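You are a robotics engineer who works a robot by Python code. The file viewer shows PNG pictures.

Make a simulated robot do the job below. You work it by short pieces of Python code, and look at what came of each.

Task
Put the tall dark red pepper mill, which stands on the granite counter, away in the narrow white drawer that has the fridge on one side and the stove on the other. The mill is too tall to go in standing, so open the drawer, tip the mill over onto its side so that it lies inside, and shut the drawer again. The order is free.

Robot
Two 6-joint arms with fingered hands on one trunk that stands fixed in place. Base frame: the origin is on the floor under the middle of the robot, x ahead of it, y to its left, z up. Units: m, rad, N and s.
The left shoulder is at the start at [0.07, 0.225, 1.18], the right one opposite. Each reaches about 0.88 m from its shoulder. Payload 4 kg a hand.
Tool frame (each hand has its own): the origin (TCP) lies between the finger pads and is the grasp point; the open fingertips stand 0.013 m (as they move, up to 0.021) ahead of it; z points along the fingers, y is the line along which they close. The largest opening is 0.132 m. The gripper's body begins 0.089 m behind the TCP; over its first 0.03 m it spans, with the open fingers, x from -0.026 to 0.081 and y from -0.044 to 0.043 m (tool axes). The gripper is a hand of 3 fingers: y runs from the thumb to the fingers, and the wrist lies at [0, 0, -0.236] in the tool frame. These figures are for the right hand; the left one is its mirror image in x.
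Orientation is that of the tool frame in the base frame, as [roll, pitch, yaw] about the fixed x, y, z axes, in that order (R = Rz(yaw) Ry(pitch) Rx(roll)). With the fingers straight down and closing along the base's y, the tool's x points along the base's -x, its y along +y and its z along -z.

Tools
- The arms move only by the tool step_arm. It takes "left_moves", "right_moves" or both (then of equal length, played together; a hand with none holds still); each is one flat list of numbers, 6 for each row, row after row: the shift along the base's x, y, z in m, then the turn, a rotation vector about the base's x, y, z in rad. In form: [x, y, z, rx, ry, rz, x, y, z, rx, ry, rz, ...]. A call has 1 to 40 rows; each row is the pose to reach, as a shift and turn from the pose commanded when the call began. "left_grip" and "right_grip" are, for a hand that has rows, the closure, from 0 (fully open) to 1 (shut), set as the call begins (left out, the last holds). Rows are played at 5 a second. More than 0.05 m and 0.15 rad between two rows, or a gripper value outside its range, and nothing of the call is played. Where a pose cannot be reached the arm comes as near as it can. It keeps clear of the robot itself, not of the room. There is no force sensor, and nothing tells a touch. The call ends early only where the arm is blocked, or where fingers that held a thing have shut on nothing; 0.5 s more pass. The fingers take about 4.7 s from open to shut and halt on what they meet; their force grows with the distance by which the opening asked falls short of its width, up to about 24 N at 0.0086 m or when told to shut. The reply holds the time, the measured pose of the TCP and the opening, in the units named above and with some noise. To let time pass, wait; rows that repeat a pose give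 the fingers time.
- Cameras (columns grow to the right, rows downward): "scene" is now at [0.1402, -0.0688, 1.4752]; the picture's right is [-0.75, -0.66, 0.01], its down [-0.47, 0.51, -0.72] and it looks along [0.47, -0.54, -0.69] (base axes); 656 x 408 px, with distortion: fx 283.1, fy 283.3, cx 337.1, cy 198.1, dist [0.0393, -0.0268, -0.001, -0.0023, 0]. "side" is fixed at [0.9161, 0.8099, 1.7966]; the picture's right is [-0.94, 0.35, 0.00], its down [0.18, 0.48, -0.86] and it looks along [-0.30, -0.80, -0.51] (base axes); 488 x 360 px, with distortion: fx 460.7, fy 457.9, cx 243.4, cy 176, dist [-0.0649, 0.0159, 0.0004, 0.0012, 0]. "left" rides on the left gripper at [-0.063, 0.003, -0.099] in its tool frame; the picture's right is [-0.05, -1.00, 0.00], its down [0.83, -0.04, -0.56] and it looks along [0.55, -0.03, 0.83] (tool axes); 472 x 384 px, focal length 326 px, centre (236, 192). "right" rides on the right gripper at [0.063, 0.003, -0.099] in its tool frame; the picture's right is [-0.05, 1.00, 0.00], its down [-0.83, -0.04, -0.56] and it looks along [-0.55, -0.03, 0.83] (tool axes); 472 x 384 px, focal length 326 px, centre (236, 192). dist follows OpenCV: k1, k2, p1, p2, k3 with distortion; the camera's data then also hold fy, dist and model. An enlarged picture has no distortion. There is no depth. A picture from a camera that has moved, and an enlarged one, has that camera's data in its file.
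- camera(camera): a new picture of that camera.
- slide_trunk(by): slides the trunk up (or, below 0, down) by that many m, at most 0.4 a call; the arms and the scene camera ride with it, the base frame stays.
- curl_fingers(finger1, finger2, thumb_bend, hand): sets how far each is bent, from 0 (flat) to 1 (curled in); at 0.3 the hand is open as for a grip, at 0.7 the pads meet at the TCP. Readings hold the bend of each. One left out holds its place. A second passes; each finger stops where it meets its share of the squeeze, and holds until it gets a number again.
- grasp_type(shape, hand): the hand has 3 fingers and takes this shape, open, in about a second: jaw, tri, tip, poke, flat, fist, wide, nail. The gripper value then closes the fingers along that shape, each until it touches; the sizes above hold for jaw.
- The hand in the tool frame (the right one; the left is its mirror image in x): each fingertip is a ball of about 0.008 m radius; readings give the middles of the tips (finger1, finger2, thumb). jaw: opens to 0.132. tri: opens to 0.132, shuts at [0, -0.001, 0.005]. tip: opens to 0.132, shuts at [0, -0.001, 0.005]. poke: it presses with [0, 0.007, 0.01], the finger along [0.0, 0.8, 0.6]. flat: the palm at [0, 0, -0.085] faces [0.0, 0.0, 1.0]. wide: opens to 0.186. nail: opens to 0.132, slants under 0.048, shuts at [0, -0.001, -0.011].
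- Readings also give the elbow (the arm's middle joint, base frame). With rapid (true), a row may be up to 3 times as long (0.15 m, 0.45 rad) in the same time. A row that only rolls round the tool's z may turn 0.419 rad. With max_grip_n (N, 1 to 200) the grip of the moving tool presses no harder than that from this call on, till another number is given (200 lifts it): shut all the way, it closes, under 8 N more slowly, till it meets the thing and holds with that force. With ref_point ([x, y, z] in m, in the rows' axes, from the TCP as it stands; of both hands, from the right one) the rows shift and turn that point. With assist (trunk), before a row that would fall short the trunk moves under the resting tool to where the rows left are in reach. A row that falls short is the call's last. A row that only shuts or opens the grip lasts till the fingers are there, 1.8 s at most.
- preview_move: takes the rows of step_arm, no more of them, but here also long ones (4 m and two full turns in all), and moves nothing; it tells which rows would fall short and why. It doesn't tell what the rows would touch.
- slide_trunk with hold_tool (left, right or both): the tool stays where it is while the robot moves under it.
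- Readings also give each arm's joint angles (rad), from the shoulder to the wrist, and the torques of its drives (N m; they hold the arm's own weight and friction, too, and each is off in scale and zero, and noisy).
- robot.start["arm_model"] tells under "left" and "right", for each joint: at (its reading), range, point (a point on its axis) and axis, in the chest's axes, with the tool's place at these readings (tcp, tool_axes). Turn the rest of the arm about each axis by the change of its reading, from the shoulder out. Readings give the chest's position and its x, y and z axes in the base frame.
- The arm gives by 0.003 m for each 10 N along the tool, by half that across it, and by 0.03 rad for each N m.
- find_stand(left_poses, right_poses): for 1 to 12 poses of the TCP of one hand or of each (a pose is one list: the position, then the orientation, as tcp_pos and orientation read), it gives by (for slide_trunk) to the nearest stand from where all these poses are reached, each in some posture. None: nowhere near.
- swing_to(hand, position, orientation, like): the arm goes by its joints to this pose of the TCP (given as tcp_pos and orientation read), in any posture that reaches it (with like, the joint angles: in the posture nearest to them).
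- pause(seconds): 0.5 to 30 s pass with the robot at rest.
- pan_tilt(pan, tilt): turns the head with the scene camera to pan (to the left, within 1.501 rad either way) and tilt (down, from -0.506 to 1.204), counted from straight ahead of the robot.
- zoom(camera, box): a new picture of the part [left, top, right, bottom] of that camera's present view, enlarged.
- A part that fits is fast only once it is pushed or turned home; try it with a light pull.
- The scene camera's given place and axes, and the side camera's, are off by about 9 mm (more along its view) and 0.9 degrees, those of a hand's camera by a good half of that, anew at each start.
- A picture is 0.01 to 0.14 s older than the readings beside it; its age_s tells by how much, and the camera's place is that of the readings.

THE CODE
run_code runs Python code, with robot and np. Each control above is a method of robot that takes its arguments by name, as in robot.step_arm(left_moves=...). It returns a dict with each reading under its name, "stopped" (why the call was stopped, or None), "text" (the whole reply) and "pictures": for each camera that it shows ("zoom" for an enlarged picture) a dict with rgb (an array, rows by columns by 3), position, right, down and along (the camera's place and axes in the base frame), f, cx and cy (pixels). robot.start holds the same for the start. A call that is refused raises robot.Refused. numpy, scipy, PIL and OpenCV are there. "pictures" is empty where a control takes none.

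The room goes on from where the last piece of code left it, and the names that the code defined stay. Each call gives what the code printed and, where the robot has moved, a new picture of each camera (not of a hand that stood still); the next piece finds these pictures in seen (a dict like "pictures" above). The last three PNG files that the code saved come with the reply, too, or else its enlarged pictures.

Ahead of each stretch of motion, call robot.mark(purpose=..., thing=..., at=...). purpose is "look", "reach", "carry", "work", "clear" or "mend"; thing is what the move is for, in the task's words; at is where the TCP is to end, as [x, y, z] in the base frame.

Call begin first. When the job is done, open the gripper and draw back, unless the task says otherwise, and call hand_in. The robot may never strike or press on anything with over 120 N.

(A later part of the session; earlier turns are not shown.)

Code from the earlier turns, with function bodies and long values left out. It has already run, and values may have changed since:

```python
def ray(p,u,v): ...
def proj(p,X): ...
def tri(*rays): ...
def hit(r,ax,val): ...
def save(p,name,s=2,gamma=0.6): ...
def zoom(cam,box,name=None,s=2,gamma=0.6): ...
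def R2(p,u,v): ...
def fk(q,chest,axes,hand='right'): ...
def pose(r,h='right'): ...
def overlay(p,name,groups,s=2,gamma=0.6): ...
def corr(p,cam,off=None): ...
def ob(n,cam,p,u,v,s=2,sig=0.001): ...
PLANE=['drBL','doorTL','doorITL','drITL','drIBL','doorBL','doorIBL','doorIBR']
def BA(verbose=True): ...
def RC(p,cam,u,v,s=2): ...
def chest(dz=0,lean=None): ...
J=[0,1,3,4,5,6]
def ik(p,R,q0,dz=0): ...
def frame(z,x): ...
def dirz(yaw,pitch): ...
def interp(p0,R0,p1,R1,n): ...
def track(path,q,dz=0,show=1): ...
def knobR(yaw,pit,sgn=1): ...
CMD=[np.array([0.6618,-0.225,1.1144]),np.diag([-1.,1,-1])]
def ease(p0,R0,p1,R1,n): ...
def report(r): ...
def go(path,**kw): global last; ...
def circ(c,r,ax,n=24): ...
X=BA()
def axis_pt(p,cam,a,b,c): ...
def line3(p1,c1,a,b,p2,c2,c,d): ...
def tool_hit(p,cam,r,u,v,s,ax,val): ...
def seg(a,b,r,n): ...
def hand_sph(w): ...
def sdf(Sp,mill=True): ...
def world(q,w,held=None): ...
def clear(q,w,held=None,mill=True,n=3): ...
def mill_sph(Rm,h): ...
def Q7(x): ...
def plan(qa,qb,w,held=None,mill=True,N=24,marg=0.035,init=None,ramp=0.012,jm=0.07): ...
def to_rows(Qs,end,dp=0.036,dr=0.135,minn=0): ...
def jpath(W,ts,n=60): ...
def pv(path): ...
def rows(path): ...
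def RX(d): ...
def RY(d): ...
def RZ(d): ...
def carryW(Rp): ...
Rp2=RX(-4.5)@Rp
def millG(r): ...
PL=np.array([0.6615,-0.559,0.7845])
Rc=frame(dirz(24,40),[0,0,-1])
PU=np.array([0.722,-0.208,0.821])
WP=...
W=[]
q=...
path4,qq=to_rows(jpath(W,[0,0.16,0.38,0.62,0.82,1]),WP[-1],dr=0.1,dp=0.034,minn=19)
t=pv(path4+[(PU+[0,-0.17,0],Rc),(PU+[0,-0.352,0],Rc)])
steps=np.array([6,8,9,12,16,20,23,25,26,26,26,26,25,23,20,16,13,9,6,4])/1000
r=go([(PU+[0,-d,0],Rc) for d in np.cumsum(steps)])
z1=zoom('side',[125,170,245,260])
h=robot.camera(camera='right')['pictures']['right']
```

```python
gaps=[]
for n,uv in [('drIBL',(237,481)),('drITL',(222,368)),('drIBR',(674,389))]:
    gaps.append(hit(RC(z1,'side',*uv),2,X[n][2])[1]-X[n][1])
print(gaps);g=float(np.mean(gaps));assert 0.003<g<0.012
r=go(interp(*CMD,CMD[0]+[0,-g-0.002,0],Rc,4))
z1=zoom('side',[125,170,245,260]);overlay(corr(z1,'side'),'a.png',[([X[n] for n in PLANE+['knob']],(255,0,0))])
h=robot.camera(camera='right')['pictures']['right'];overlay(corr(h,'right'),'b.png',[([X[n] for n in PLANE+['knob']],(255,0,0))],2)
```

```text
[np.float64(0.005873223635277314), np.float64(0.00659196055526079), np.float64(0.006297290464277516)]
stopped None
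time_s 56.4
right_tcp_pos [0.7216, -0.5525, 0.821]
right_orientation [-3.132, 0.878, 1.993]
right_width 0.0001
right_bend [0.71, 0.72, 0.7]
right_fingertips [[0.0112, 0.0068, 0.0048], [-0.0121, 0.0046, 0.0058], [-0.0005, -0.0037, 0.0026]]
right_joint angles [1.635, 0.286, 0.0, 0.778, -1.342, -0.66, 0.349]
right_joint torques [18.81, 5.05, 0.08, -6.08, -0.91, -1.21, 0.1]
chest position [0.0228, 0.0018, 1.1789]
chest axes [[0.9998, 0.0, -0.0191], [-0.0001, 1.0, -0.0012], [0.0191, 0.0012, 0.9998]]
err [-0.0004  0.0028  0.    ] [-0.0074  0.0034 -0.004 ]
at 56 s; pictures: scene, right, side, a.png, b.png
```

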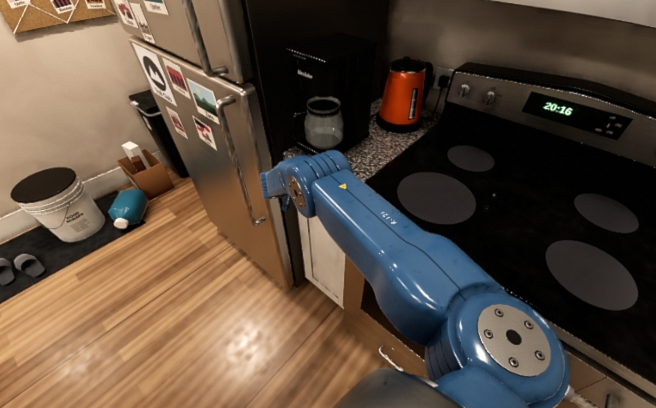

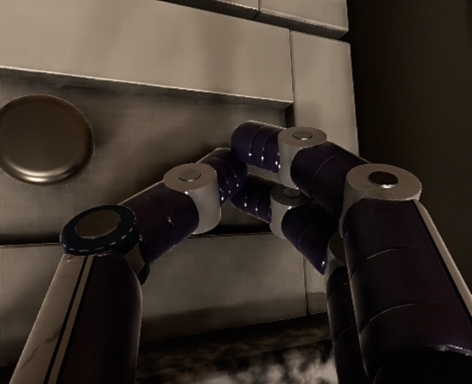

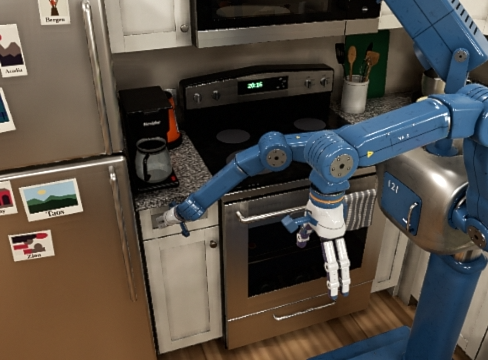

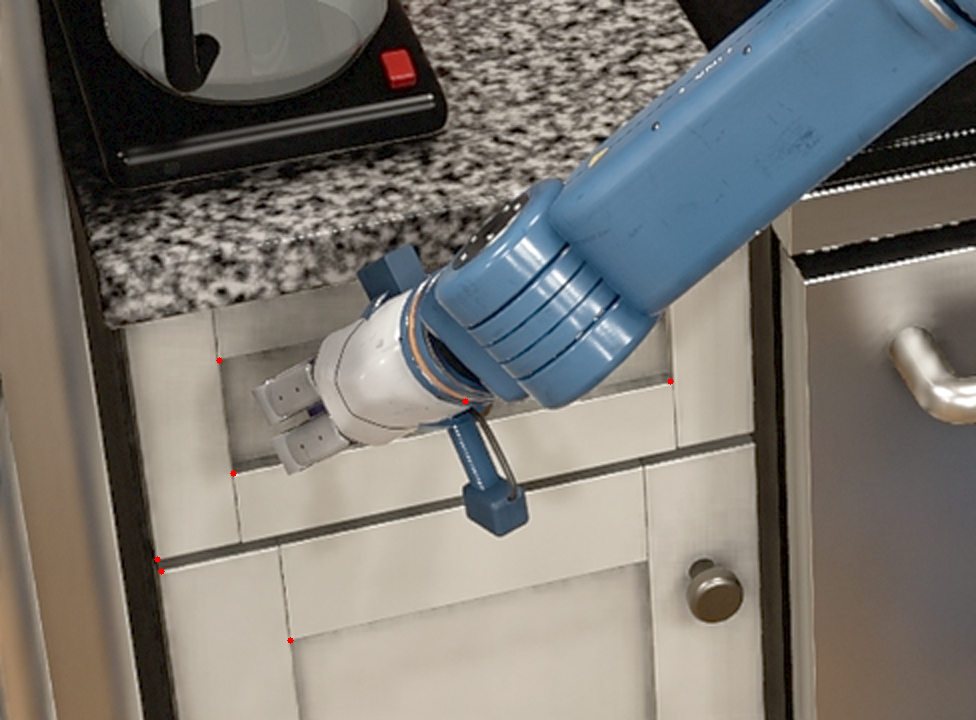

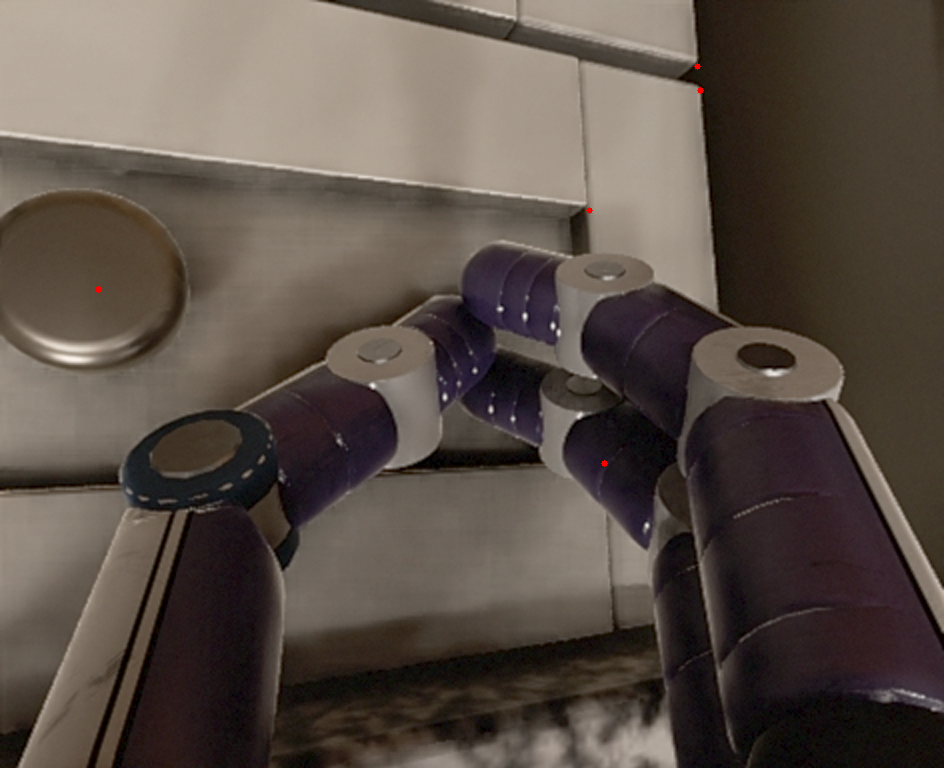

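```python
E=np.array([0.67,-0.34,0.96]);P0=CMD[0].copy()
ts=np.linspace(0,1,13)[1:];ts=1-(1-ts)**1.3
path=[((1-t)**2*P0+2*t*(1-t)*(P0+[0,0.11,0.02])+t*t*E,Rc) for t in ts]
t=pv(path);print(t);assert t.startswith('every')
robot.mark(purpose='clear',thing='narrow white drawer',at=E.tolist())
r=go(path,right_grip=0.0)
z1=zoom('side',[125,170,245,260]);overlay(corr(z1,'side'),'a.png',[([X[n] for n in PLANE+['knob','switch']],(255,0,0))])
z2=zoom('scene',[280,25,460,175],'b.png',gamma=0.45)
z3=zoom('side',[135,85,225,195],'c.png',gamma=0.5)
```

```text
every row is in reach
stopped None
time_s 59.3
right_tcp_pos [0.6698, -0.3389, 0.9604]
right_orientation [-3.135, 0.879, 1.991]
right_width 0.1322
right_bend [0.3, 0.3, 0.3]
right_fingertips [[0.0118, 0.074, 0.0065], [-0.0122, 0.074, 0.0048], [0.0004, -0.0754, 0.0048]]
right_joint angles [2.201, -0.141, 0.0, 1.491, -1.201, -0.822, 0.635]
right_joint torques [16.53, 0.94, -0.02, -4.55, -0.31, -0.52, 0.07]
chest position [0.0236, -0.0005, 1.1797]
chest axes [[0.9998, 0.0001, -0.0194], [0.0, 1.0, 0.0002], [0.0194, -0.0002, 0.9998]]
err [-0.0002  0.0011  0.0004] [-0.0075  0.0013 -0.0037]
at 59 s; pictures: scene, right, side, a.png, b.png, c.png
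```

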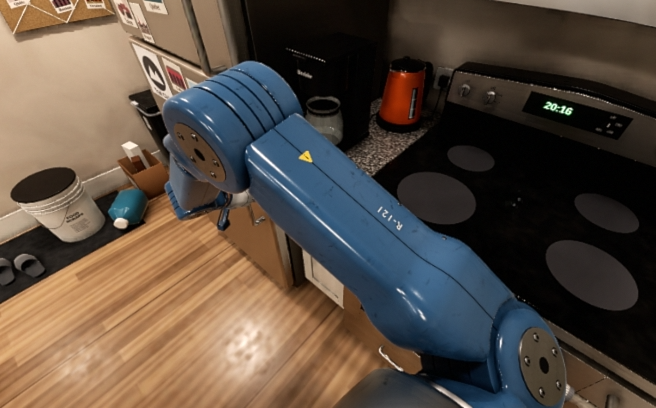

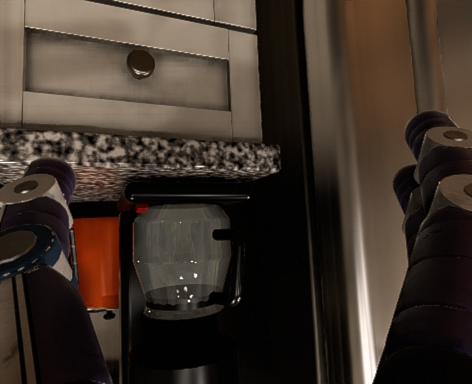

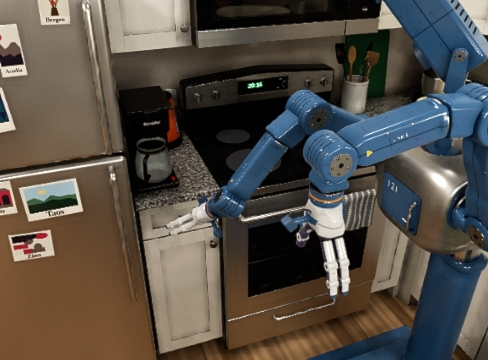

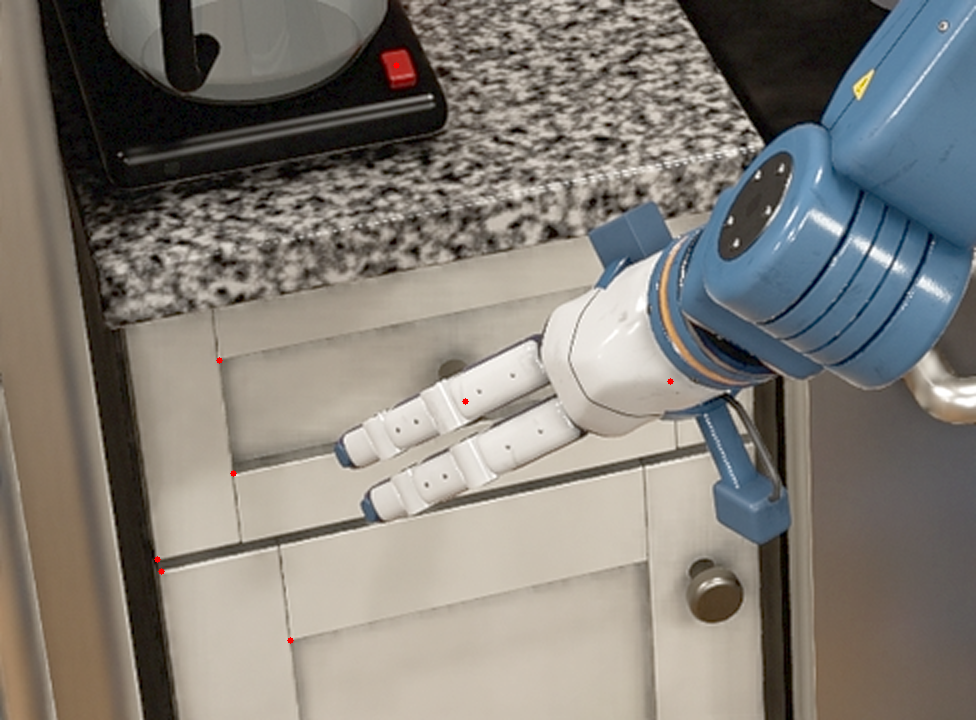

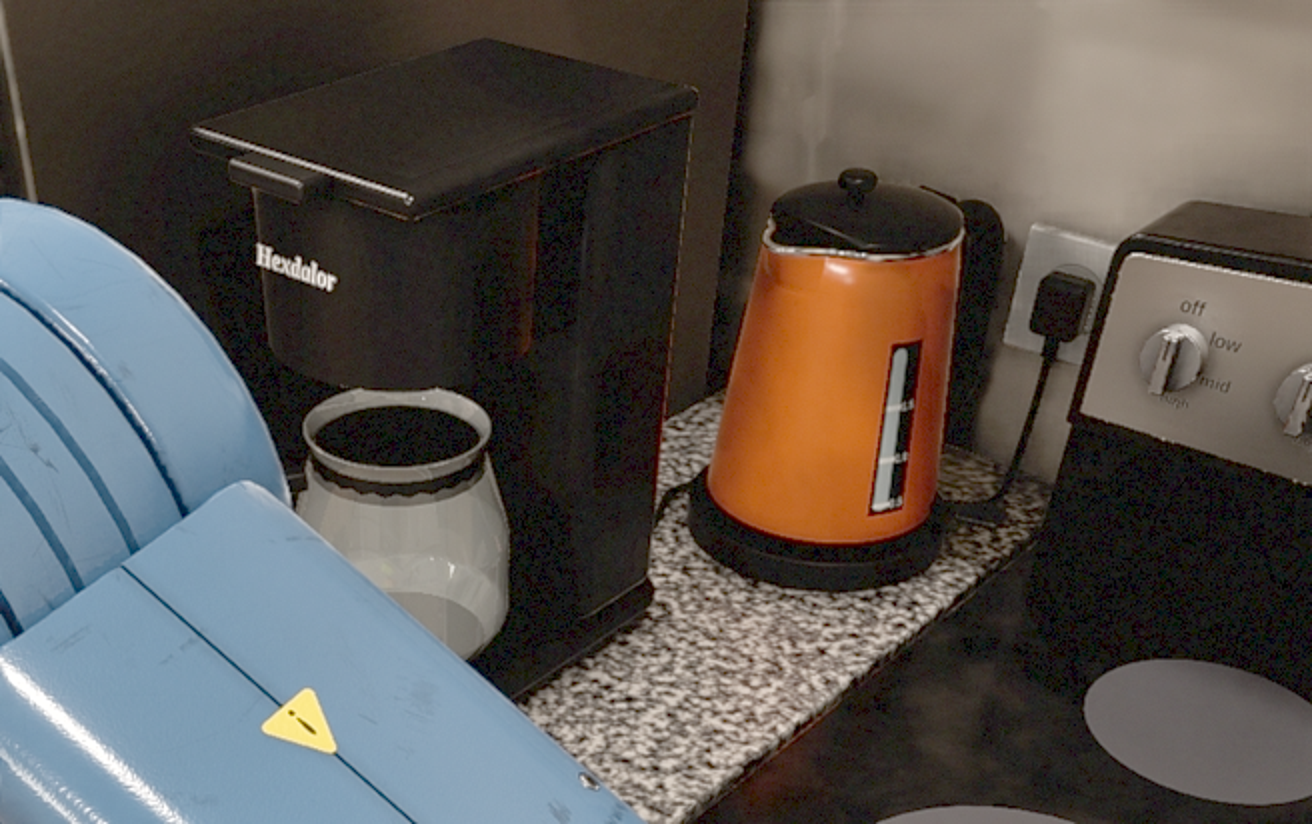

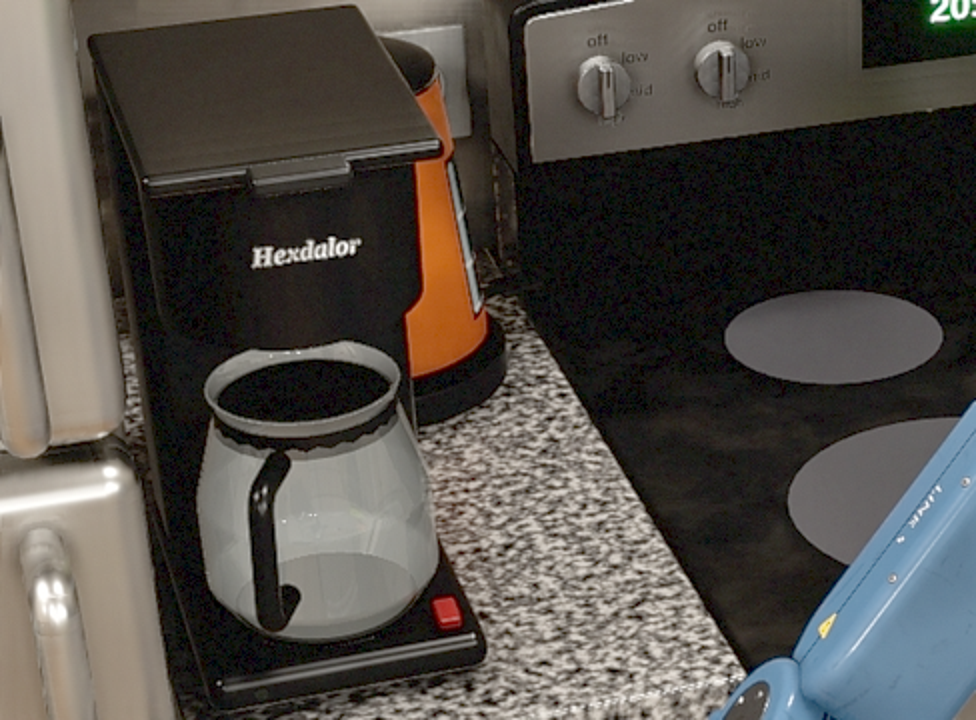

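Request:
hand_in()

```text
Handed in.
```

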